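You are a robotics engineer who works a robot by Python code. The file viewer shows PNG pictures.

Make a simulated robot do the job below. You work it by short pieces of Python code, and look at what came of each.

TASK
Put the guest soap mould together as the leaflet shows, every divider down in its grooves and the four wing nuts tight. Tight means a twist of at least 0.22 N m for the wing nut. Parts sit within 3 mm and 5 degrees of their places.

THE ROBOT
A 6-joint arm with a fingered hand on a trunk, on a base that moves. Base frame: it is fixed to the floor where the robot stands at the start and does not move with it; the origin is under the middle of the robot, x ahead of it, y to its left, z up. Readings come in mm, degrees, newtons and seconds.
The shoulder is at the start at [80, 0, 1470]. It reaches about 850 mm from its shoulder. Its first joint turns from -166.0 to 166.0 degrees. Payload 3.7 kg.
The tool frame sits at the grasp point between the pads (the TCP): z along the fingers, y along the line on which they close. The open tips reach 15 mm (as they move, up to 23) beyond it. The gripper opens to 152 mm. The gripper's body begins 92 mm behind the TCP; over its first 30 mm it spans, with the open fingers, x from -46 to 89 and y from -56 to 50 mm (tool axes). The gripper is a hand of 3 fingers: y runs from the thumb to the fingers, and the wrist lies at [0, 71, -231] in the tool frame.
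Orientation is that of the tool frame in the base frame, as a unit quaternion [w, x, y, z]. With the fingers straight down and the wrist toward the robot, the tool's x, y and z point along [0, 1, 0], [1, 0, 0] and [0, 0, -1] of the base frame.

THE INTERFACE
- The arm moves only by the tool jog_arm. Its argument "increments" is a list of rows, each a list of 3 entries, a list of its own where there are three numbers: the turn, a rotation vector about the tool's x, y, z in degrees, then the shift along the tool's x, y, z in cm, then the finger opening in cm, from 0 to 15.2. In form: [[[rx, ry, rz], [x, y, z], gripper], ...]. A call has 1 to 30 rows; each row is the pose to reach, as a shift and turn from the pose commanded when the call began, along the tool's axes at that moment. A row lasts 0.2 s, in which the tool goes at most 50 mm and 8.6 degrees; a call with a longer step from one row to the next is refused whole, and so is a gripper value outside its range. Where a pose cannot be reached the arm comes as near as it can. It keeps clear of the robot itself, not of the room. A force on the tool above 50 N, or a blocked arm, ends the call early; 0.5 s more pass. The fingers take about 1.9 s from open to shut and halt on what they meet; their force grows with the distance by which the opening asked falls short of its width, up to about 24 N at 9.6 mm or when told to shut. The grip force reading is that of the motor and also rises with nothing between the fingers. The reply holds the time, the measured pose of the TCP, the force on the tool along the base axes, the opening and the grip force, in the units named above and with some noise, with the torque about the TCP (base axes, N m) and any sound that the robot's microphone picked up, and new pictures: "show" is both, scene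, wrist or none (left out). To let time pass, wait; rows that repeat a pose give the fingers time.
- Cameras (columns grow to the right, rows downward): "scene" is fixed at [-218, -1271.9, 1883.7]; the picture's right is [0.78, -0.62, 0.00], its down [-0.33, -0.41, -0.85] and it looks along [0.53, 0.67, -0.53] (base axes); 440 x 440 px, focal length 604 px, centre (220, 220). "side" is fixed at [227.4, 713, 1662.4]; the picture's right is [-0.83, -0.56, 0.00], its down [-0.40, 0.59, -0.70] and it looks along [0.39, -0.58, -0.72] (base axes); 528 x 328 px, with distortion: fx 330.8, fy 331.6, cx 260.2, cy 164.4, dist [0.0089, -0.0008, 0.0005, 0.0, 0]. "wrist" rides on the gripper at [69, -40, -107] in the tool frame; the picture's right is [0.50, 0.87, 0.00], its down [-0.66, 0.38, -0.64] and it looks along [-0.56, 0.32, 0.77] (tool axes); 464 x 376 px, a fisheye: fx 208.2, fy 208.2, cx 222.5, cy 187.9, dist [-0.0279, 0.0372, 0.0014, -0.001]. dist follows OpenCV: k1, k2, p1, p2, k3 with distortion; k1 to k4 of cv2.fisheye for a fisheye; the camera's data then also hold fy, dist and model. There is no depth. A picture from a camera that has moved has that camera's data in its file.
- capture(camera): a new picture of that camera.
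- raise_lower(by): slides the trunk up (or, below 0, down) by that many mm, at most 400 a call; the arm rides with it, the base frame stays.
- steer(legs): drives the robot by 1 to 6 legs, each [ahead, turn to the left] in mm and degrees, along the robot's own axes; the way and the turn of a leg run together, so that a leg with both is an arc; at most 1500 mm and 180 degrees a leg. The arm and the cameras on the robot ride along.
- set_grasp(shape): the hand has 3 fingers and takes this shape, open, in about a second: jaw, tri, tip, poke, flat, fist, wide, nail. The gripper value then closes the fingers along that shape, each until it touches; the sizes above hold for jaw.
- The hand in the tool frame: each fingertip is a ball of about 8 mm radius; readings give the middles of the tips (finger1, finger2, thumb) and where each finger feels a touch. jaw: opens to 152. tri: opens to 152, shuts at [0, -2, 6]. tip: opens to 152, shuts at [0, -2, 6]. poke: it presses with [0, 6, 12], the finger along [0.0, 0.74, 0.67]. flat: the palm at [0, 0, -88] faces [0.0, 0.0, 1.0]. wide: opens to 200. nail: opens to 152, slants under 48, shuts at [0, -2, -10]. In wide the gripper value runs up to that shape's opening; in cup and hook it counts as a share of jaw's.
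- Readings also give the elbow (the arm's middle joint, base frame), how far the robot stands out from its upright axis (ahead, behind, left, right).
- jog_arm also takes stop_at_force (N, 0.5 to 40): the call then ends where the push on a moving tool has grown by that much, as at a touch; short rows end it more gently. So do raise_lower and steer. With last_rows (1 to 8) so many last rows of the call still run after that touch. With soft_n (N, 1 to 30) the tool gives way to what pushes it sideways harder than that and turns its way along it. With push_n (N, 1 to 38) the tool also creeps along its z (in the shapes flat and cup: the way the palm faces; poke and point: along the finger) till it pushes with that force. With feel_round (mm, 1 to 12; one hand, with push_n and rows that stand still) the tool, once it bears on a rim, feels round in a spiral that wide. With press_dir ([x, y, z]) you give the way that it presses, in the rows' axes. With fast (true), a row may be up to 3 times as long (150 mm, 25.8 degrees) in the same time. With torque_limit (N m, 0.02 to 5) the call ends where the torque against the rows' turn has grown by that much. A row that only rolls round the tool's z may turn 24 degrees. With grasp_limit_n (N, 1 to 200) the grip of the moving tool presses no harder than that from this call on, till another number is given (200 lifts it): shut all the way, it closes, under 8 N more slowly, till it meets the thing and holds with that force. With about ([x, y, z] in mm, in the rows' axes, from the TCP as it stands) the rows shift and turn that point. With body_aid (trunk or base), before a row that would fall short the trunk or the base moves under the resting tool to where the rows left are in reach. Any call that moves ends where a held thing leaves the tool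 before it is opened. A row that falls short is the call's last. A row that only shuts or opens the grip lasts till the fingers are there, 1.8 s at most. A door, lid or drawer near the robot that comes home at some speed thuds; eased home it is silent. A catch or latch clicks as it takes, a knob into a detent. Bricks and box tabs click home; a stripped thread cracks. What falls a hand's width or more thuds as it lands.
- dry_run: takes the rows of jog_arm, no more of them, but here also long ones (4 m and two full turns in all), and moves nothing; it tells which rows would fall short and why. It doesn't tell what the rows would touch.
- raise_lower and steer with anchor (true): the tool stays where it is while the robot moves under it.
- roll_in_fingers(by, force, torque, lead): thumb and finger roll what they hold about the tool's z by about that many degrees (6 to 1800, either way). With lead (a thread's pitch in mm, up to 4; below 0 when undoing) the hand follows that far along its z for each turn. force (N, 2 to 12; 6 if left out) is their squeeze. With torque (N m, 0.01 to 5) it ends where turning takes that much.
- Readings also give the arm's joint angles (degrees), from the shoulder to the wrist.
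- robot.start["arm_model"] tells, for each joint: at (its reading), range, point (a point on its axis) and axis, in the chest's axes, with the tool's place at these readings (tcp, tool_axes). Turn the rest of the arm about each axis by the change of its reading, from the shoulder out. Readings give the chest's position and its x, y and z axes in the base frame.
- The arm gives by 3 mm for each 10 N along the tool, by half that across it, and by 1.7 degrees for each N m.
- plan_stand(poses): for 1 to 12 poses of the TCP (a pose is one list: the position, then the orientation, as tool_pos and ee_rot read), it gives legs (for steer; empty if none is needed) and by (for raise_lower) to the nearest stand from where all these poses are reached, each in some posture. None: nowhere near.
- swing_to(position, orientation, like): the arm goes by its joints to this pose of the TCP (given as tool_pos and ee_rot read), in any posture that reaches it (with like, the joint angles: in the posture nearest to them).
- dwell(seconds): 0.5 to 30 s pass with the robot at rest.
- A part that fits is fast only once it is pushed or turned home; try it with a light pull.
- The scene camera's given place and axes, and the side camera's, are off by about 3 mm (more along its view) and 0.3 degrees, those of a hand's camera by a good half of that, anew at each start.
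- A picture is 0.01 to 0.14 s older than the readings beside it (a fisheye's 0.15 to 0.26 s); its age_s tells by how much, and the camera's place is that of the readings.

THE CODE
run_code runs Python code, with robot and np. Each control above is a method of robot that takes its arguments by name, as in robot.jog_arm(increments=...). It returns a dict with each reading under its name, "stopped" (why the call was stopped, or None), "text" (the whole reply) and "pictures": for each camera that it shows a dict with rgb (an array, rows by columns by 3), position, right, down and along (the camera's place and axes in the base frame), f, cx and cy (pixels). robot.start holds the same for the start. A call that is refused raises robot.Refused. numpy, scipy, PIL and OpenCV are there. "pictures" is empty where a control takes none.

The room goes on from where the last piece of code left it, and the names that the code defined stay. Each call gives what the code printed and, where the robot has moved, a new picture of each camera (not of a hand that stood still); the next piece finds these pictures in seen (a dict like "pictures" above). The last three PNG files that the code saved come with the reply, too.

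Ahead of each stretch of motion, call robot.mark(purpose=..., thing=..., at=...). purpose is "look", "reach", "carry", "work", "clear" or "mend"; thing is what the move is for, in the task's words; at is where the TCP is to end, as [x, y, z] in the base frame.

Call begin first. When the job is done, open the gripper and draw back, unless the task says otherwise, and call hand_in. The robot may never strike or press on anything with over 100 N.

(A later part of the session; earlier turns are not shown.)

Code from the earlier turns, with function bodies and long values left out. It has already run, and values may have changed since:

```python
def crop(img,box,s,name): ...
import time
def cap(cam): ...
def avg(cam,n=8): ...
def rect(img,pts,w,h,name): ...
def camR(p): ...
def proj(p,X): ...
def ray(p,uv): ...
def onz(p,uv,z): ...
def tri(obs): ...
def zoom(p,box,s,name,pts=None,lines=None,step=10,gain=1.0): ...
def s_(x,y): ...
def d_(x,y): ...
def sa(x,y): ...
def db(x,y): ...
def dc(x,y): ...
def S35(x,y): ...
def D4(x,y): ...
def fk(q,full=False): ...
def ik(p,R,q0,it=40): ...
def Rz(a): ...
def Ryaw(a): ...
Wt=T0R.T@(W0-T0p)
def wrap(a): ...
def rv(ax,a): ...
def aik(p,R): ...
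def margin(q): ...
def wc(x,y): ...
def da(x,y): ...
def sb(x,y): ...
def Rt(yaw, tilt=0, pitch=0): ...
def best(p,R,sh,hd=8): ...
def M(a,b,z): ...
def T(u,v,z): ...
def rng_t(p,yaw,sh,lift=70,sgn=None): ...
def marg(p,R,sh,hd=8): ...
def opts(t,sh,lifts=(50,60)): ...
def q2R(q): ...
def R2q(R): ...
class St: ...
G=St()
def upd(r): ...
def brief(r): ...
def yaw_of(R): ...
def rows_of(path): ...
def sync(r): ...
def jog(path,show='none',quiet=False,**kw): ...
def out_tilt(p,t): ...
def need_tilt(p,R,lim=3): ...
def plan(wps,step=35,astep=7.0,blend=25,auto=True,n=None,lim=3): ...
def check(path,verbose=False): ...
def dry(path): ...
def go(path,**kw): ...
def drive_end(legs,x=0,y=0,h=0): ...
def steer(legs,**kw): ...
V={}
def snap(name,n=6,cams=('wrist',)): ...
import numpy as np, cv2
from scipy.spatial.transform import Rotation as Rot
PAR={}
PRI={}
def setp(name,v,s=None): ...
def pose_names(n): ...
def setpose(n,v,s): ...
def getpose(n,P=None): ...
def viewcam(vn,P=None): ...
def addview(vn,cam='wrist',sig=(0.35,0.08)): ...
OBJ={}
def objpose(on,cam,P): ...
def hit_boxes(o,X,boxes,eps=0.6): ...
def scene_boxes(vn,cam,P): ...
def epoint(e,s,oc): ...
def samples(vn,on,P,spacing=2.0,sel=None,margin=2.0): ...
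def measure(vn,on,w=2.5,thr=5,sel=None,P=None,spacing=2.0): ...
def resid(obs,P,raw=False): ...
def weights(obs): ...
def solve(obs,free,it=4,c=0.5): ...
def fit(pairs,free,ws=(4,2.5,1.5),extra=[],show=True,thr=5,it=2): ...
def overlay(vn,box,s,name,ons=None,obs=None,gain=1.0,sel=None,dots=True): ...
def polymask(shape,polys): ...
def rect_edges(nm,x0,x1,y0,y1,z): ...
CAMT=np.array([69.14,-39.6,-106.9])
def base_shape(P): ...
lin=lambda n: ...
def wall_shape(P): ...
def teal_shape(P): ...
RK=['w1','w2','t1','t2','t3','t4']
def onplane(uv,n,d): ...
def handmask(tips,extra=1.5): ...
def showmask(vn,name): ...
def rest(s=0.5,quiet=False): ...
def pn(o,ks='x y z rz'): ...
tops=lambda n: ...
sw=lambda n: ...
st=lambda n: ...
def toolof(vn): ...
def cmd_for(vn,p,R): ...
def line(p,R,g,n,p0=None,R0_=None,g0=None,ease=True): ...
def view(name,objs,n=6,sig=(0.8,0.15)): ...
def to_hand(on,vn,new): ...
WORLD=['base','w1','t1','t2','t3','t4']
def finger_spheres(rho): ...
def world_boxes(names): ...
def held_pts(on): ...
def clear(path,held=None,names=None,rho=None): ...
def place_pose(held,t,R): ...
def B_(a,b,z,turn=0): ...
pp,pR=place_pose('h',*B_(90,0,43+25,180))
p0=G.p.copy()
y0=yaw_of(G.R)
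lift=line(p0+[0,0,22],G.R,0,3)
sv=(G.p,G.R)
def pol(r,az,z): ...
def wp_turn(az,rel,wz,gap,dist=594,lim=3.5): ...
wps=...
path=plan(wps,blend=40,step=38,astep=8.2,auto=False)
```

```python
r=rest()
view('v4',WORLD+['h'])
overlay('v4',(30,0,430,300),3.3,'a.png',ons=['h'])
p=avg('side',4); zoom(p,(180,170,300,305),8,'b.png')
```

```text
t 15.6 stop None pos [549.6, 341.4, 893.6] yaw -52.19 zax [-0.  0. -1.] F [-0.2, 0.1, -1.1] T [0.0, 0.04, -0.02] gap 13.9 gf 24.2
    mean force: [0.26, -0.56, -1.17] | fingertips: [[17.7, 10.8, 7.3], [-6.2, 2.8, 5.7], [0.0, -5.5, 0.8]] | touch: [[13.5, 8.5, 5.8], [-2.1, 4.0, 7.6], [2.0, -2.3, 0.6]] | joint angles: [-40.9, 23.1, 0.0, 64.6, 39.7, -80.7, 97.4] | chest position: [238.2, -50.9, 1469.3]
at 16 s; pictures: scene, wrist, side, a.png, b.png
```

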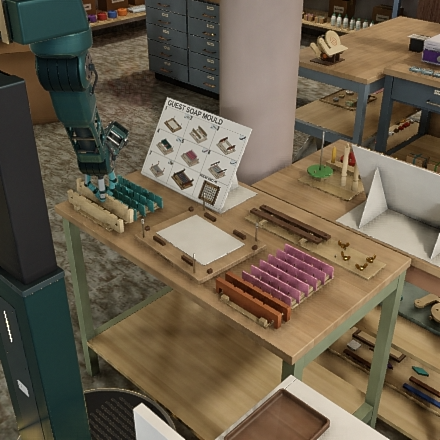

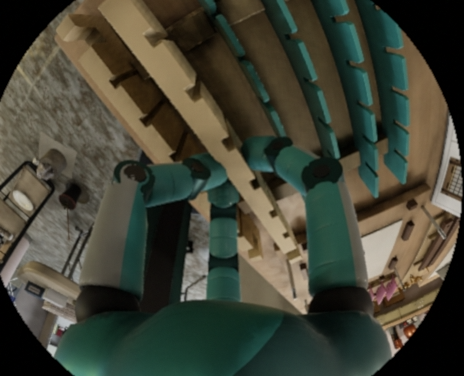

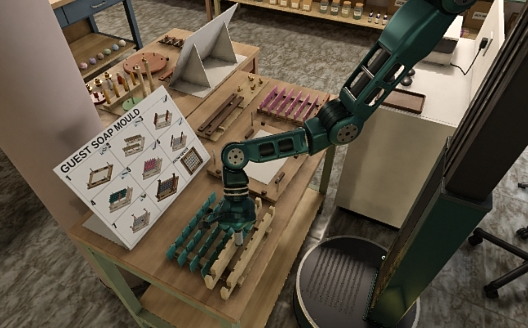

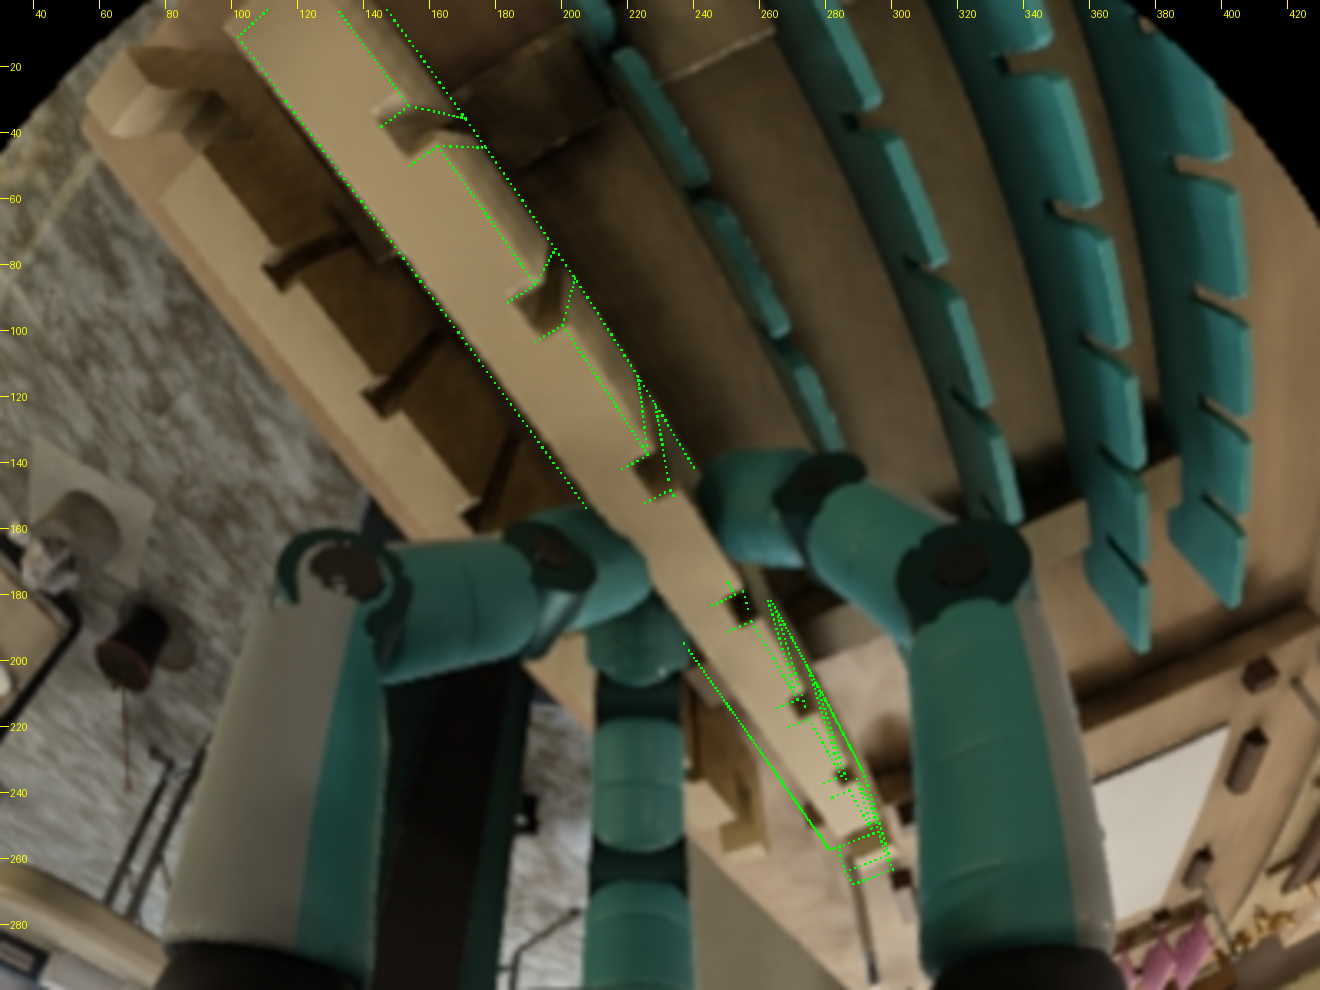

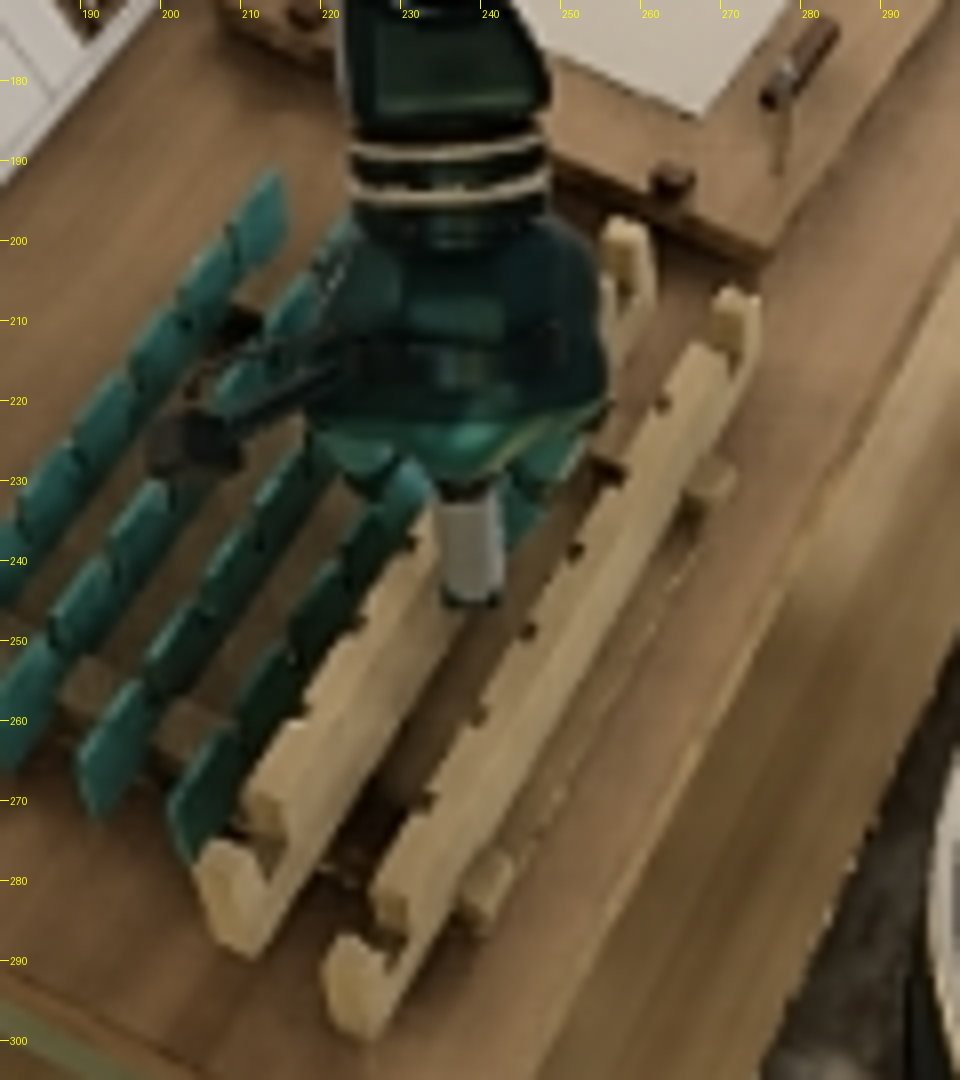

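```python
_viewcam=viewcam
def viewcam(vn,P=None):
    c=_viewcam(vn,P)
    if 'toolview' in V[vn]: c['tool']=_viewcam(V[vn]['toolview'],P)['tool']
    return c
def armmask(cam,extra=2):
    pt,Rt_=cam['tool']; S=finger_spheres([16,16,16]); X=S[:,:3]@Rt_.T+pt; rad=list(S[:,3]); X=list(X)
    w=pt+Rt_@Wt; el=np.array(G.last['elbow'])
    for s in np.linspace(0,1,10): X.append(w*(1-s)+el*s); rad.append(55); X.append(G.sh*(1-s)+el*s); rad.append(75)
    for s in np.linspace(0,1,5): X.append(pt+Rt_@(CAMT*s+(1-s)*np.array([20,-10,-150]))); rad.append(18)
    X.append(pt+Rt_@np.array([0,0,-110.])); rad.append(60)
    return X,rad
def fview(name,cam,tv,objs,n=4):
    V[name]=avg(cam,n); addview(name,cam); V[name]['toolview']=tv; V[name]['objs']=list(objs)
    c=viewcam(name); m=np.zeros(V[name]['rgb'].shape[:2],np.uint8)
    for X,rad in zip(*armmask(c)):
        uv=proj(c,X)[0]; cv2.circle(m,(int(uv[0]),int(uv[1])),int(c['f']*rad/((X-c['position'])@c['along'])+1.5),1,-1)
    V[name]['mask']=m.astype(bool)
fview('d4','side','v4',WORLD+['h'])
o1=fit([('v4','w1',sw)]+[('v4',k,st) for k in RK[3:]],pose_names('Vv4'),ws=(3,2),show='all')
def relax(on,s):
    setpose(on,[PAR[k] for k in pose_names(on)],s)
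relax('h',[3,3,3,6,6,6])
allw=lambda n:not n.startswith('groove')
o=fit([('v4','h',sw)],pose_names('h'),ws=(4,3,2))
o=fit([('v4','h',allw),('d4','h',allw)],pose_names('h')+['WH'],ws=(3,2,1.5))
def hw(vn,on='h'):
    t,R=objpose(on,viewcam(vn),PAR); return t.round(2),Rot.from_matrix(R).as_euler('xyz',degrees=True).round(2)
print(hw('v4'))
overlay('v4',(60,0,330,300),4.4,'a.png',ons=['h'],obs=o); overlay('d4',(180,170,300,305),8,'b.png',ons=['h','w1'],obs=o)
```

```text
n 679 median |r| 0.20 Vv4.x=0.26(0.04)  Vv4.y=0.80(0.05)  Vv4.z=-1.44(0.06)  Vv4.rx=0.11(0.03)  Vv4.ry=-0.03(0.04)  Vv4.rz=-0.07(0.01)
n 269 median |r| 0.15 h.x=9.74(0.04)  h.y=4.52(0.04)  h.z=-4.84(0.08)  h.rx=181.94(0.05)  h.ry=-4.47(0.88)  h.rz=29.43(0.04)
n 458 median |r| 0.16 h.x=9.76(0.04)  h.y=4.53(0.04)  h.z=-4.90(0.07)  h.rx=181.97(0.05)  h.ry=-4.83(0.13)  h.rz=29.41(0.02)  WH=44.95(0.68)
(array([561.65, 343.56, 896.46]), array([2.  , 4.81, 8.38]))
at 16 s; pictures: a.png, b.png
```

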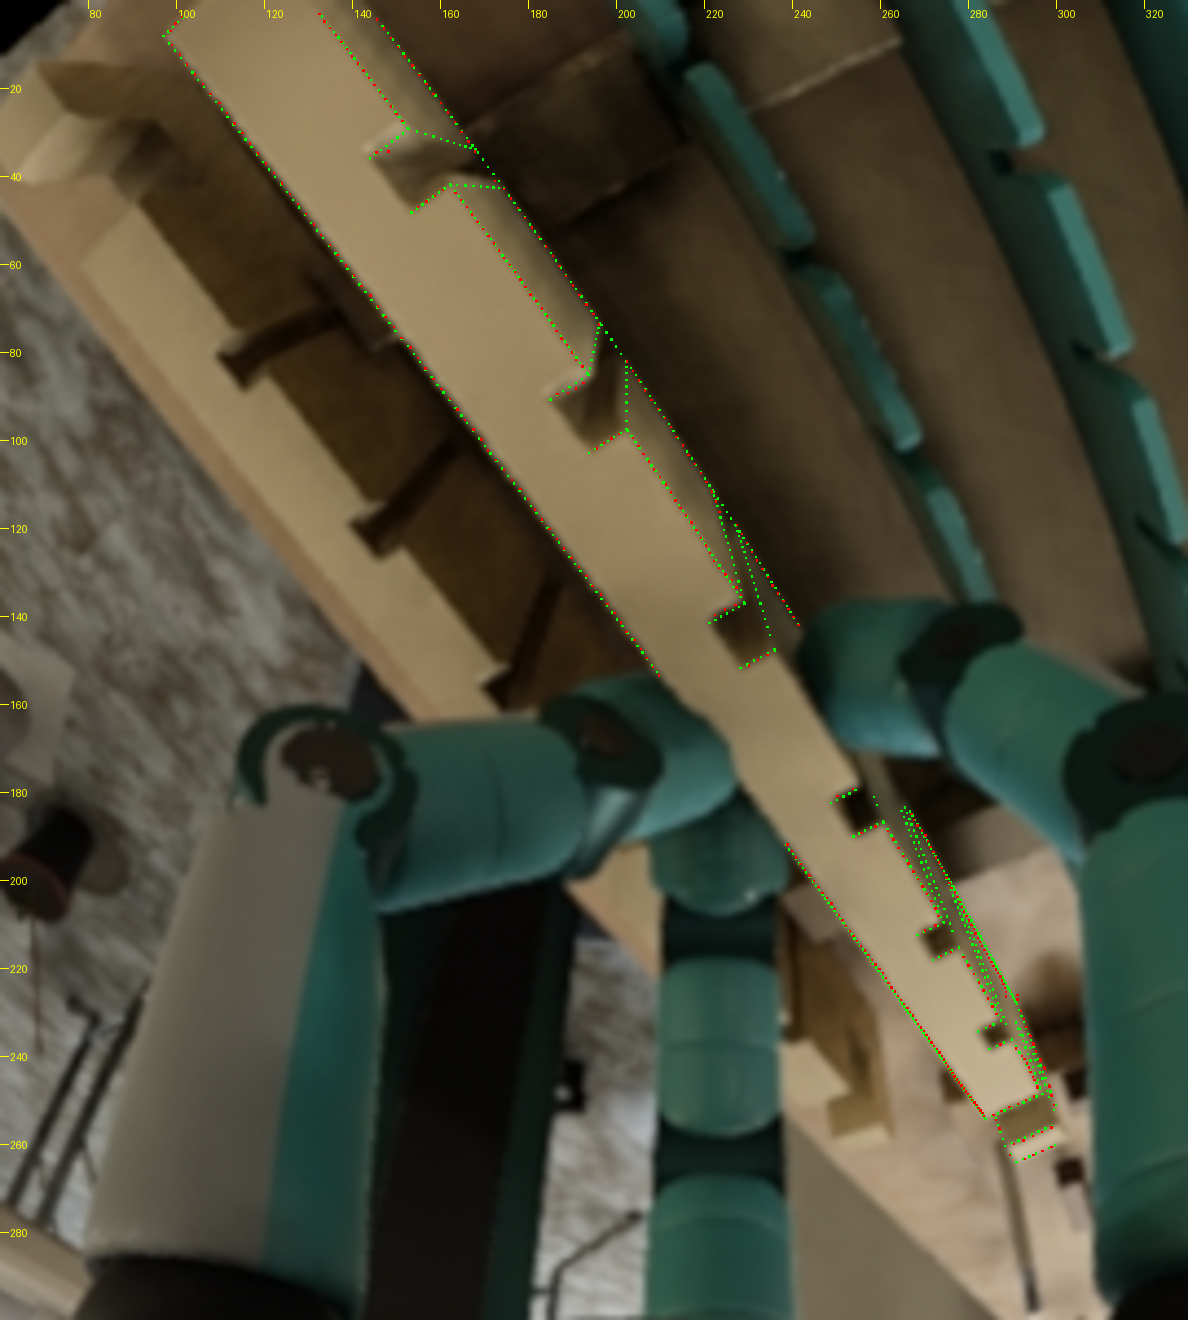

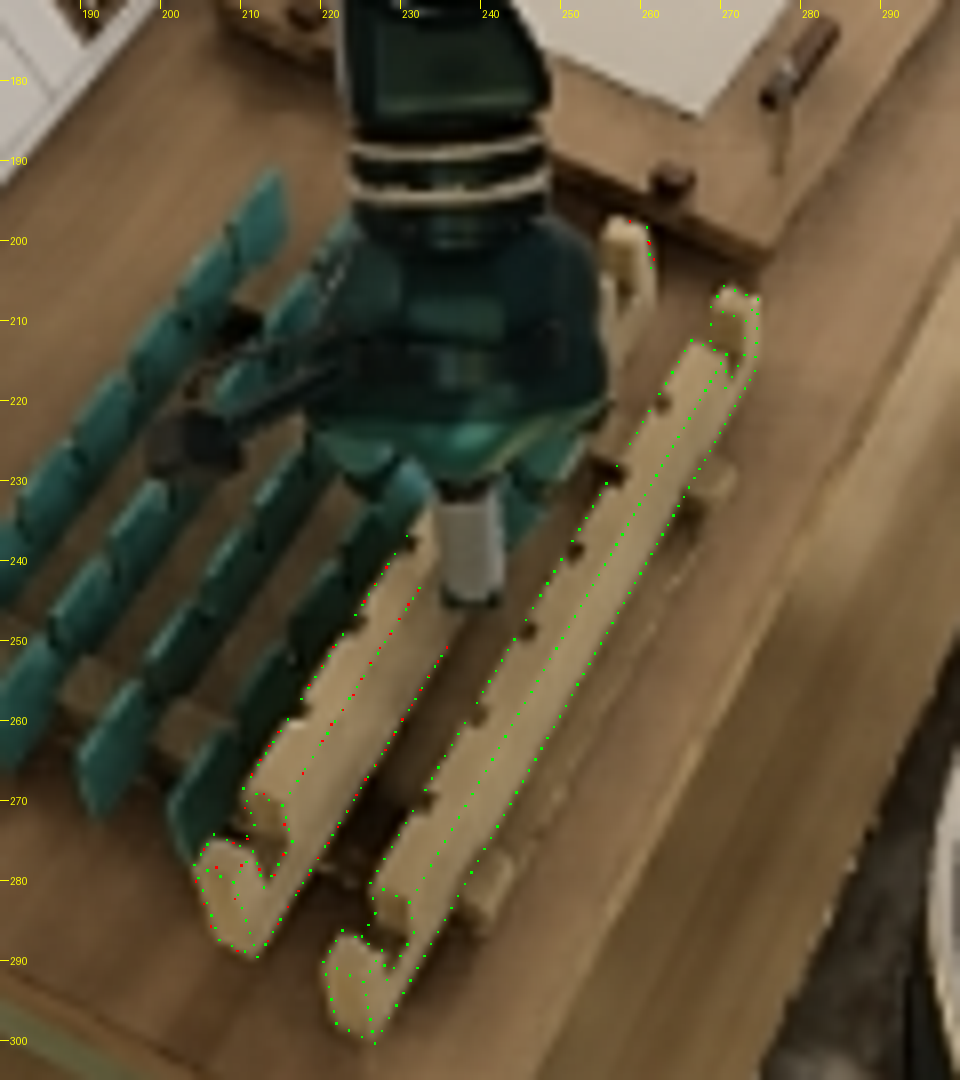

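```python
def wpR(p,R,g):
    y=yaw_of(R); return (np.array(p),y,g,Rot.from_matrix(R@Ryaw(y).T).as_rotvec(degrees=True))
pp,pR=place_pose('h',*B_(90,0,45+22,180)); print(pp,yaw_of(pR),pR[:,2])
wps=[(p0+[0,0,68],y0,0)]+[wp_turn(az,rel,wz,0,d) for az,rel,wz,d in ((41,-65,1195,594),(39,-40,1203,594),(37,-15,1207,594),(35,10,1207,594),(32,35,1208,594),(28,60,1208,590),(21,85,1208,570))]+[wpR(pp+[-4,6,62],pR,0),wpR(pp,pR,0)]
path=plan(wps,blend=30,step=36,astep=8.0,auto=False)
check(path); clear(path,'h')
```

```text
[800.6    4.08 900.88] 123.02160002330415 [-0.09  0.03 -1.  ]
rows 27 min margin 3.0
18:w1/h 20:t1/p 30:t1/p 39:t2/p 46:t3/p 50:t4/p 54:t4/p 58:t4/p 58:t1/p 53:t1/p 43:leaflet/p 33:leaflet/p 28:leaflet/p 23:leaflet/p 21:leaflet/p 21:leaflet/p 23:leaflet/p 26:leaflet/p 31:leaflet/p 37:leaflet/p 29:stud/p 26:stud/p 21:stud/p 18:stud/p 18:stud/p 24:stud/p 19:base/p
at 16 s; pictures: none, as the robot has not moved
```

```python
r=go(path)
if not r['stopped']:
    rest(); view('v5',WORLD+['h']); fview('d5','side','v5',WORLD+['h'])
    overlay('v5',(0,0,464,330),3,'a.png',ons=['h','base']); overlay('d5',(190,95,330,210),8,'b.png',ons=['h','base'])
```

```text
t 21.5 stop None pos [800.4, 4.4, 903.0] yaw 123.13 zax [-0.08  0.03 -1.  ] F [0.2, 0.1, -0.8] T [0.01, -0.02, -0.02] gap 13.8 gf 24.0
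    fingertips: [[17.7, 10.8, 7.3], [-6.2, 2.8, 5.7], [0.0, -5.5, 0.8]] | touch: [[13.8, 7.4, 5.4], [-2.6, 4.1, 8.1], [1.1, -1.6, 1.1]] | joint angles: [-3.1, 33.8, 0.0, 48.7, -36.0, -73.7, -105.0] | joints allow a turn about the tool's z of: [20.0, -50.0] | chest position: [238.1, -51.2, 1469.3]
    cmd-meas [ 0.2  -0.32 -2.12] [ 0.2   0.21 -0.12]
t 22.0 stop None pos [800.2, 4.7, 902.6] yaw 123.13 zax [-0.08  0.03 -1.  ] F [-0.6, 0.3, -0.1] T [0.0, -0.05, -0.04] gap 13.8 gf 24.0
    mean force: [0.03, -0.2, -1.23] | fingertips: [[17.7, 10.8, 7.3], [-6.2, 2.8, 5.7], [0.0, -5.5, 0.8]] | touch: [[14.3, 8.6, 5.7], [-2.4, 3.4, 8.5], [1.3, -1.8, 0.2]] | joint angles: [-3.1, 33.7, 0.0, 48.8, -36.0, -73.8, -104.9] | chest position: [238.4, -50.9, 1469.3]
at 22 s; pictures: scene, wrist, side, a.png, b.png
```

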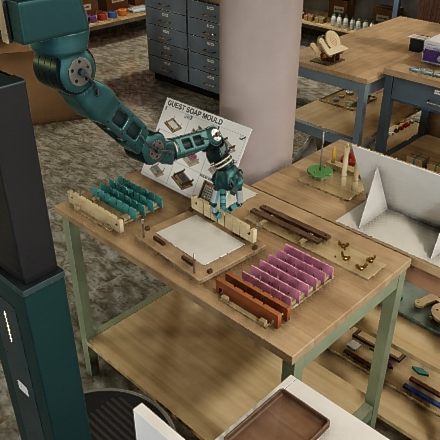

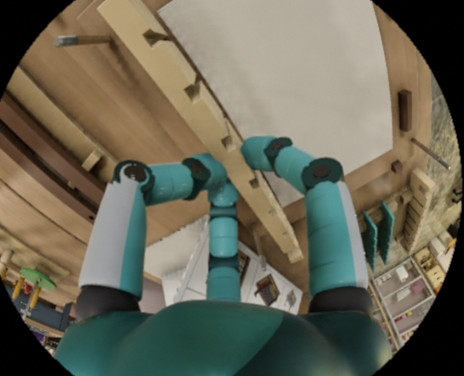

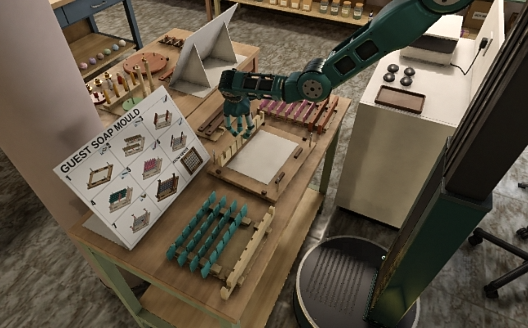

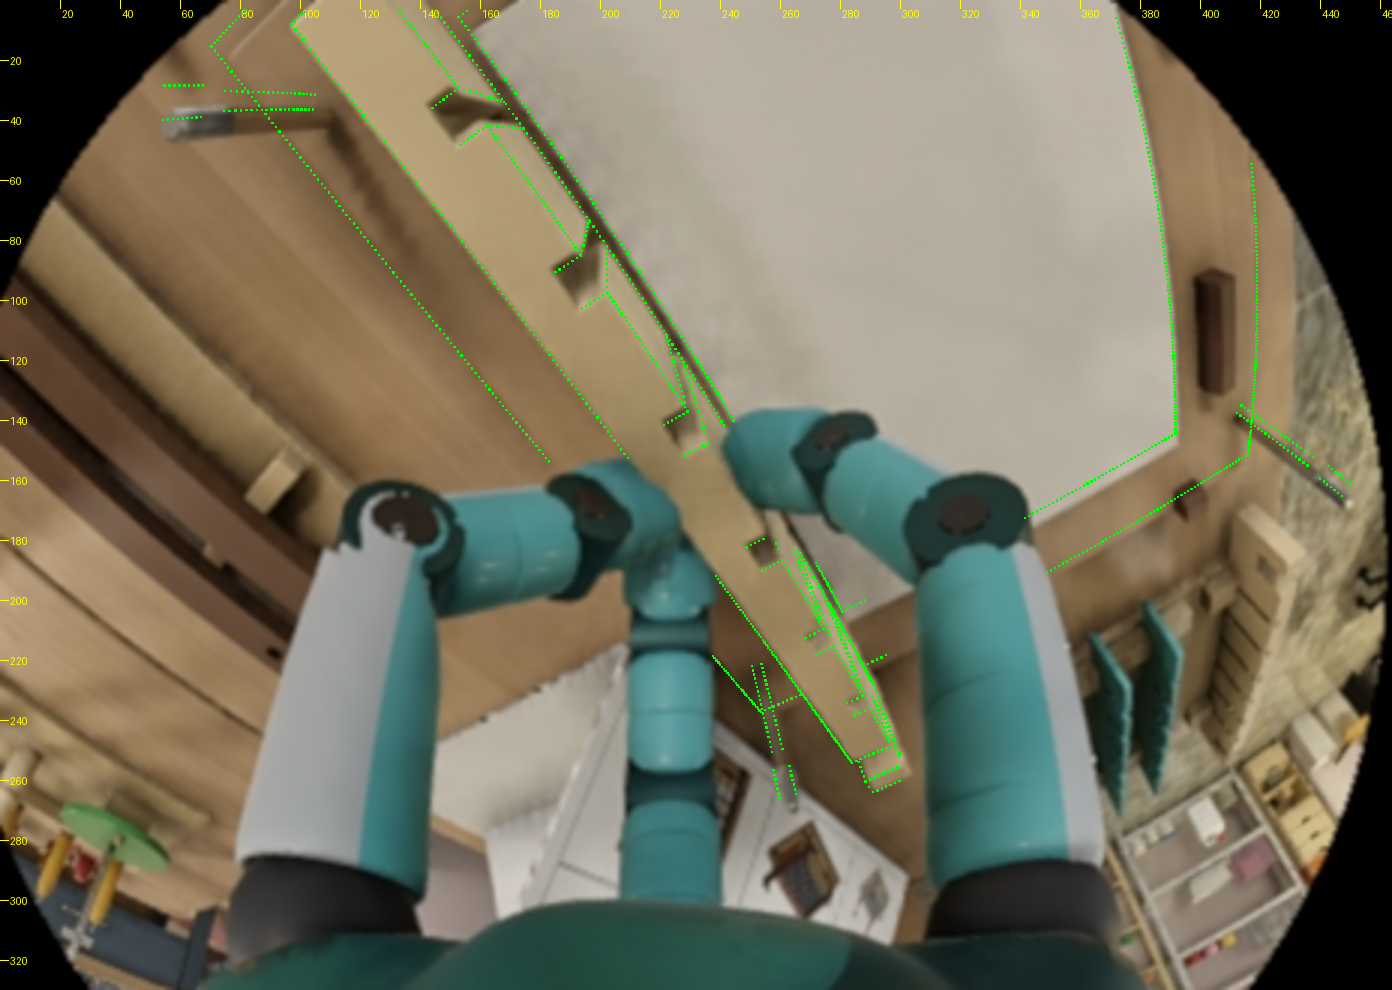

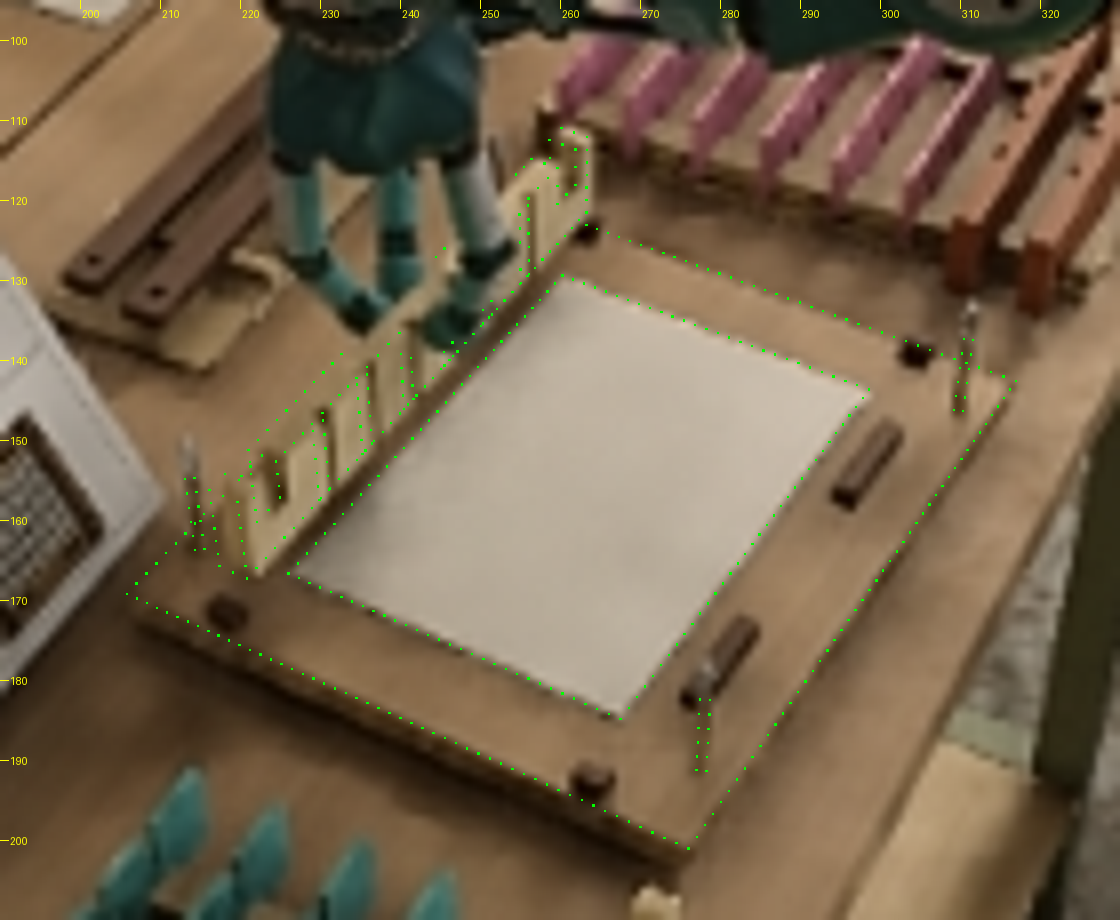

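```python
def clone(on,new,s):
    setpose(new,[PAR[k] for k in pose_names(on)],s); OBJ[new]=dict(OBJ[on])
clone('h','h4',[3,3,3,6,6,6])
for k in('v4','d4'): V[k]['objs']=WORLD+['h4']
setpose('w2',[556.07,341.96,873.76,0,0,7.6],[3,3,3,.1,.3,.5])
bl=lambda n:n.startswith(('liner','stud','thread'))
for k,s in zip(pose_names('Vv5'),[3]*3+[0.3]*3): PRI[k]=(0,s)
PAR['Vv5.y']=-3.5
o=fit([('v5','base',lin)],pose_names('Vv5'),ws=(5,3,2),thr=10,show='all')
o=fit([('v5','h',allw)],pose_names('h'),ws=(3,2,1.5))
for k,s in zip(pose_names('Vv5'),[.8]*3+[0.15]*3): PRI[k]=(0,s)
PR=[(v,k,sw) for v in('v1','v2','D0') for k in RK[:2]]+[(v,k,st) for v in('v1','v2','D0') for k in RK[2:]]+[(k,'base',bl) for k in('v1','v2','v5')]+[(k,'base',lin) for k in('S0','D0','d5')]
PR+=[(v,'w1',sw) for v in('v3','v4')]+[(v,k,st) for v in('v3','v4') for k in RK[3:]]+[('v4','h4',allw),('d4','h4',allw),('v5','h',allw),('d5','h',allw)]
fr=sum([pn(o) for o in RK],[])+['Wt','WL','Wn','Wy','WH','Wd','pitch','Gw','Dt','TL','Sw','La','Lb','Lh','Sa','Sb','Sr','Sr2']+pose_names('HE')+pose_names('Cside')+pose_names('Cscene')+pn('base')+pose_names('h')+pose_names('h4')+sum([pose_names('Vv%d'%i) for i in range(1,6)],[])
t=time.time(); o=fit(PR,fr,ws=(2,1.5),thr=6,show='all'); print(time.time()-t)
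for i in range(1,6):
    vn='v%d'%i; pt,Rt_=toolof(vn); print(vn,'fit-read',(pt-V[vn]['tool_pos']).round(2),Rot.from_matrix(Rt_@V[vn]['ee_R'].T).as_rotvec(degrees=True).round(2),'given-read',(V[vn]['p0']-V[vn]['tool_pos']).round(2),Rot.from_matrix(V[vn]['R0']@V[vn]['ee_R'].T).as_rotvec(degrees=True).round(2),'fit-cmd',(pt-V[vn]['cmd'][0]).round(2))
overlay('v5',(0,0,464,330),3,'a.png',ons=['h','base'],obs=o)
```

```text
n 202 median |r| 0.09 Vv5.x=-0.04(0.25)  Vv5.y=-5.70(0.34)  Vv5.z=-1.25(0.47)  Vv5.rx=-0.03(0.16)  Vv5.ry=-0.10(0.17)  Vv5.rz=-0.09(0.07)
n 345 median |r| 0.31 h.x=10.03(0.05)  h.y=3.62(0.05)  h.z=-4.62(0.09)  h.rx=181.58(0.06)  h.ry=-4.22(0.14)  h.rz=28.94(0.03)
n 4842 median |r| 0.13 w1.x=518.35(0.53)  w1.y=337.92(0.51)  w1.z=873.98(0.73)  w1.rz=7.60(0.10)  w2.x=556.18(0.50)  w2.y=343.18(0.48)  w2.z=874.26(0.73)  w2.rz=7.67(0.10)  t1.x=593.88(0.49)  t1.y=348.33(0.53)  t1.z=869.86(0.79)  t1.rz=7.67(0.10)  t2.x=631.66(0.48)  t2.y=353.43(0.46)  t2.z=869.08(0.74)  t2.rz=7.70(0.10)  t3.x=669.50(0.48)  t3.y=358.26(0.46)  t3.z=869.00(0.73)  t3.rz=7.72(0.10)  t4.x=706.83(0.50)  t4.y=363.81(0.47)  t4.z=869.33(0.74)  t4.rz=7.70(0.11)  Wt=6.99(0.02)  WL=143.24(0.28)  Wn=9.25(0.05)  Wy=124.21(0.24)  WH=44.60(0.57)  Wd=24.10(0.77)  pitch=33.95(0.07)  Gw=3.92(0.03)  Dt=2.04(0.01)  TL=120.98(0.24)  Sw=2.53(0.03)  La=82.22(0.17)  Lb=116.19(0.24)  Lh=3.10(4.85)  Sa=124.19(0.24)  Sb=124.05(0.27)  Sr=2.82(0.05)  Sr2=2.38(0.05)  HE.x=-0.77(0.55)  HE.y=0.90(0.54)  HE.z=1.16(0.76)  HE.rx=0.06(0.08)  HE.ry=-0.10(0.09)  HE.rz=0.17(0.11)  Cside.x=-0.93(1.86)  Cside.y=0.68(1.52)  Cside.z=-1.11(2.12)  Cside.rx=-0.13(0.07)  Cside.ry=-0.47(0.12)  Cside.rz=-0.01(0.10)  Cscene.x=2.26(3.47)  Cscene.y=7.55(3.38)  Cscene.z=-0.31(3.72)  Cscene.rx=-0.25(0.12)  Cscene.ry=-0.01(0.14)  Cscene.rz=0.32(0.13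)  base.x=700.68(0.53)  base.y=-0.27(0.55)  base.z=840.64(4.90)  base.rz=3.57(0.11)  h.x=11.10(0.47)  h.y=2.68(0.47)  h.z=-4.29(0.74)  h.rx=181.83(0.09)  h.ry=-4.20(0.18)  h.rz=28.98(0.12)  h4.x=10.84(0.47)  h4.y=3.52(0.47)  h4.z=-4.48(0.74)  h4.rx=182.07(0.08)  h4.ry=-4.83(0.16)  h4.rz=29.40(0.11)  Vv1.x=0.58(0.53)  Vv1.y=-1.12(0.53)  Vv1.z=0.19(0.41)  Vv1.rx=0.10(0.09)  Vv1.ry=0.00(0.10)  Vv1.rz=0.01(0.07)  Vv2.x=-0.87(0.40)  Vv2.y=-0.13(0.39)  Vv2.z=0.45(0.37)  Vv2.rx=-0.10(0.07)  Vv2.ry=0.02(0.08)  Vv2.rz=0.01(0.07)  Vv3.x=0.28(0.40)  Vv3.y=-0.38(0.39)  Vv3.z=0.23(0.38)  Vv3.rx=0.05(0.07)  Vv3.ry=-0.05(0.08)  Vv3.rz=-0.03(0.07)  Vv4.x=0.12(0.40)  Vv4.y=0.52(0.39)  Vv4.z=-0.64(0.37)  Vv4.rx=0.04(0.07)  Vv4.ry=-0.02(0.08)  Vv4.rz=-0.04(0.07)  Vv5.x=-0.14(0.72)  Vv5.y=-1.06(0.70)  Vv5.z=-0.57(0.47)  Vv5.rx=0.07(0.09)  Vv5.ry=-0.10(0.11)  Vv5.rz=0.00(0.08)
8.26503872871399
v1 fit-read [ 0.54 -1.39  0.53] [-0.    0.06  0.13] given-read [-0.05 -0.27  0.34] [-0.1   0.06  0.12] fit-cmd [ 0.54 -1.39  0.53]
v2 fit-read [ 0.78 -0.3  -0.65] [-0.1  -0.07  0.06] given-read [ 1.66 -0.17 -1.11] [-0.   -0.09  0.04] fit-cmd [ 0.58 -0.8  -1.15]
v3 fit-read [ 0.02 -0.82 -1.09] [-0.02  0.13 -0.02] given-read [-0.26 -0.44 -1.32] [-0.07  0.18  0.01] fit-cmd [-0.34 -1.53 -1.11]
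v4 fit-read [ 1.42 -0.52 -1.24] [-0.15 -0.05  0.  ] given-read [ 1.3  -1.04 -0.6 ] [-0.19 -0.03  0.05] fit-cmd [ 0.56 -0.93 -1.76]
v5 fit-read [ 1.2  -1.39 -1.14] [ 0.23 -0.11 -0.03] given-read [ 1.34 -0.33 -0.58] [ 0.16 -0.01 -0.03] fit-cmd [ 0.8  -0.76  0.58]
at 22 s; pictures: a.png
```

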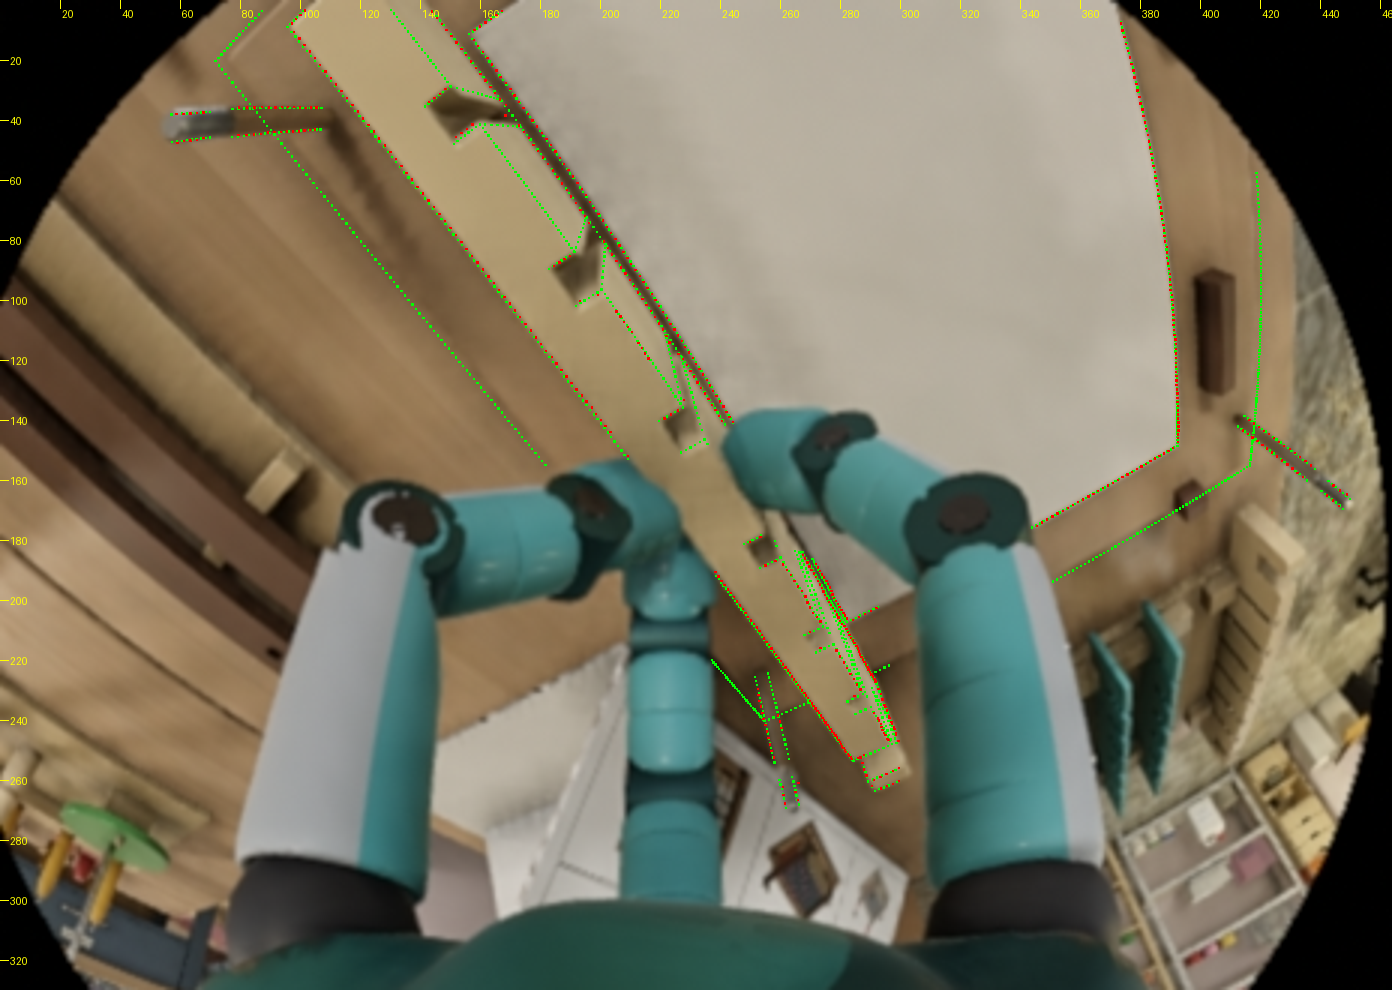

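```python
PAR['pitch']=34; PAR['Wy']=124.1; PAR['Wt']=7; PAR['WH']=45; PAR['Sa']=PAR['Sb']=124.1; PAR['Sr']=PAR['Sr2']=2.5; PAR['Wd']=23
def rel(vn,on='h',to='base'):
    cam=viewcam(vn); t,R=objpose(on,cam,PAR); tb,Rb=objpose(to,cam,PAR)
    return (Rb.T@(t-tb)).round(2),Rot.from_matrix(Rb.T@R).as_euler('xyz',degrees=True).round(2)
o=fit([('v5','base',bl),('v5','h',allw),('d5','h',allw)],pose_names('h')+pose_names('Vv5'),ws=(2,1.5),thr=4)
print(rel('v5'))
overlay('v5',(90,0,260,160),7,'a.png',ons=['h'],obs=o); overlay('v5',(225,160,325,280),10,'b.png',ons=['h'],obs=o)
```

```text
n 721 median |r| 0.19 h.x=11.07(0.05)  h.y=2.69(0.04)  h.z=-4.32(0.08)  h.rx=181.86(0.05)  h.ry=-4.25(0.13)  h.rz=28.97(0.03)
(array([90.03, -6.  , 65.88]), array([  -0.14,   -0.23, -179.54]))
at 22 s; pictures: a.png, b.png
```

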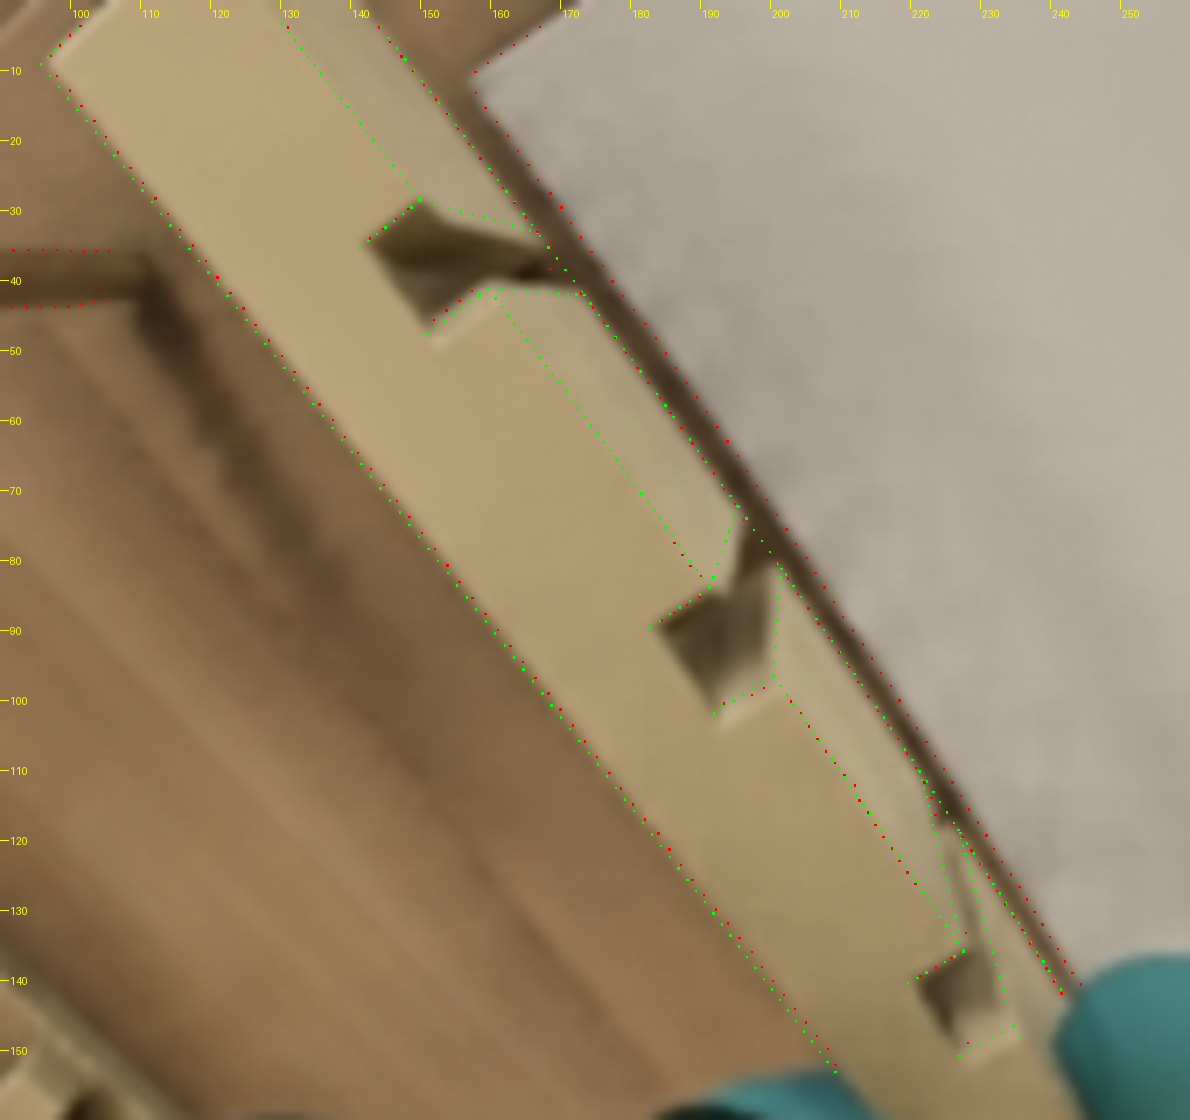

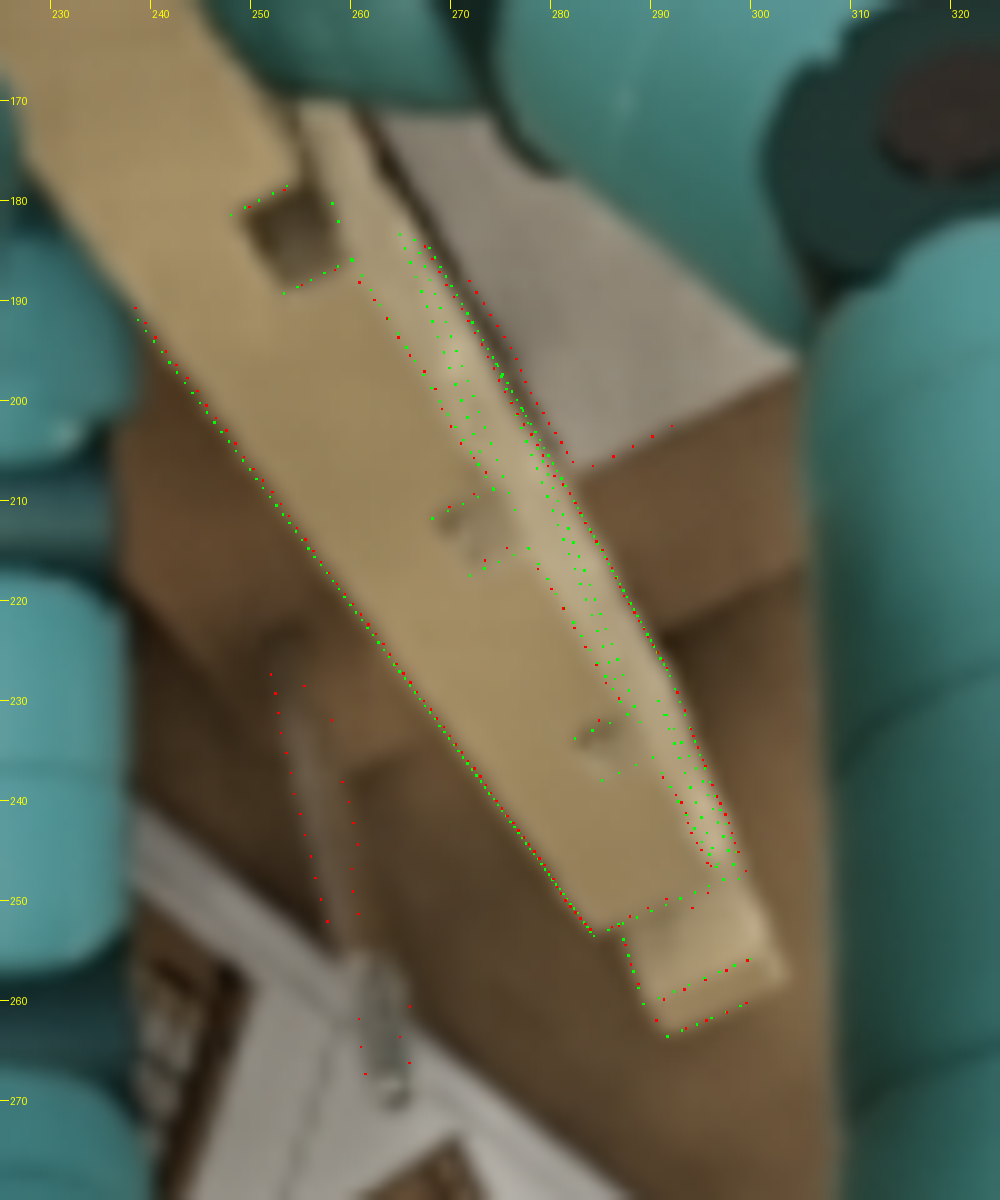

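```python
PAR['Gw']=4.5; PAR['Wn']=9.5
o=fit([('v5','base',bl),('v5','h',allw),('d5','h',allw)],pose_names('h')+pose_names('Vv5'),ws=(1.5,1.2),thr=4)
print(rel('v5'))
def aim(vn,a,b,z,turn,held='h',to='base'):
    t,R=objpose(to,None,PAR)
    return cmd_for(vn,*place_pose(held,t+R@np.array([a,b,z],float),R@Rz(turn)))
p1,R1=aim('v5',90,0,45+14,180); p2,R2=aim('v5',90,0,45-4,180)
print(G.p,p1,p2)
path=line(p1,R1,0,2)+line(p2,R2,0,5,p0=p1,R0_=R1,ease=False)
r=jog(path,stop_at_force=4)
```

```text
n 710 median |r| 0.18 h.x=10.80(0.05)  h.y=3.27(0.04)  h.z=-4.47(0.09)  h.rx=182.10(0.06)  h.ry=-4.30(0.13)  h.rz=29.01(0.03)
(array([90.03, -5.41, 66.04]), array([   0.08,   -0.18, -179.58]))
[800.6    4.08 900.88] [800.27   9.41 893.87] [800.27   9.41 875.87]
t 24.0 stop stopped in row 7: the force on the tool changed by as much as was asked; the commanded pose now lies on the row's line, as far along as the tool got pos [800.1, 9.0, 881.4] yaw 122.66 zax [-0.09  0.03 -1.  ] F [-1.2, 0.0, -1.6] T [-0.03, 0.01, -0.03] gap 13.9 gf 24.2
    fingertips: [[17.7, 10.8, 7.3], [-4.9, 3.6, 4.9], [0.0, -5.5, 0.8]] | touch: [[13.8, 7.7, 5.7], -, [0.6, -1.6, 1.2]] | joint angles: [-3.8, 36.4, 0.0, 38.9, -37.5, -68.8, -99.5] | joints allow a turn about the tool's z of: [10.0, -50.0] | chest position: [240.0, -50.0, 1469.1] | stopped in row 7: the force on the tool changed by as much as was asked; the commanded pose now lies on the row's line, as far along as the tool got
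    cmd-meas [0. 0. 0.] [0. 0. 0.]
at 24 s; pictures: scene, wrist, side
```

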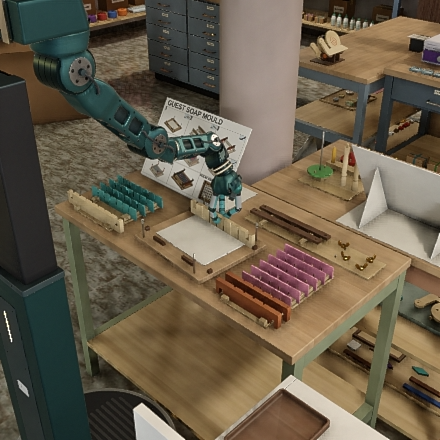

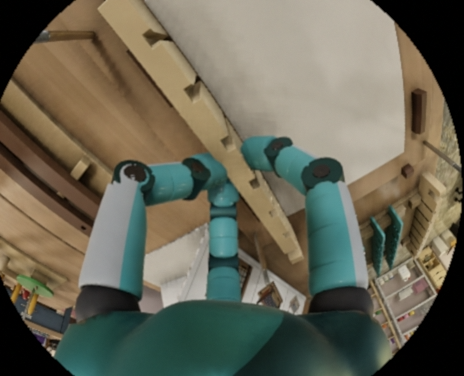

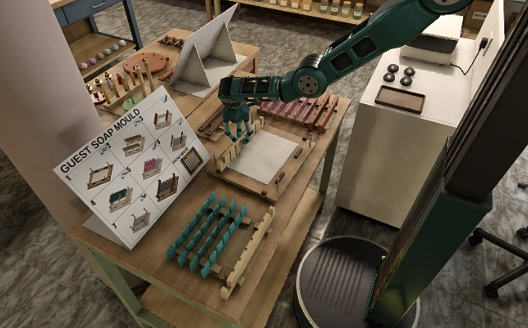

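```python
rest(); view('v6',WORLD+['h']); fview('d6','side','v6',WORLD+['h']); fview('s6','scene','v6',WORLD+['h'])
o=fit([('v6','base',bl),('v6','h',allw),('d6','h',allw),('s6','h',allw)],pose_names('h')+pose_names('Vv6'),ws=(3,2,1.2),thr=4,show='all')
print(rel('v6'))
overlay('d6',(195,100,300,200),10,'a.png',ons=['h']); zoom(V['d6'],(195,100,300,200),10,'b.png'); zoom(V['s6'],(175,180,275,270),11,'c.png')
```

```text
t 24.5 stop None pos [800.1, 9.0, 881.8] yaw 122.55 zax [-0.08  0.03 -1.  ] F [-0.5, -0.1, 0.0] T [0.02, 0.02, -0.02] gap 13.9 gf 24.3
    mean force: [-0.67, 0.09, -0.84] | fingertips: [[17.7, 10.8, 7.3], [-4.9, 3.6, 4.9], [0.0, -5.5, 0.8]] | touch: [[14.0, 8.1, 5.2], -, [0.9, -2.0, 1.0]] | joint angles: [-3.8, 36.4, 0.0, 38.9, -37.5, -68.8, -99.4] | chest position: [237.8, -51.1, 1469.9]
n 713 median |r| 0.25 h.x=10.94(0.06)  h.y=3.30(0.05)  h.z=-4.72(0.09)  h.rx=181.86(0.05)  h.ry=-4.62(0.15)  h.rz=28.88(0.03)  Vv6.x=0.02(0.07)  Vv6.y=-0.35(0.09)  Vv6.z=0.86(0.20)  Vv6.rx=0.05(0.07)  Vv6.ry=-0.11(0.07)  Vv6.rz=-0.06(0.02)
(array([90.32,  0.62, 45.82]), array([  -0.06,    0.12, -179.99]))
at 25 s; pictures: scene, wrist, side, a.png, b.png, c.png
```

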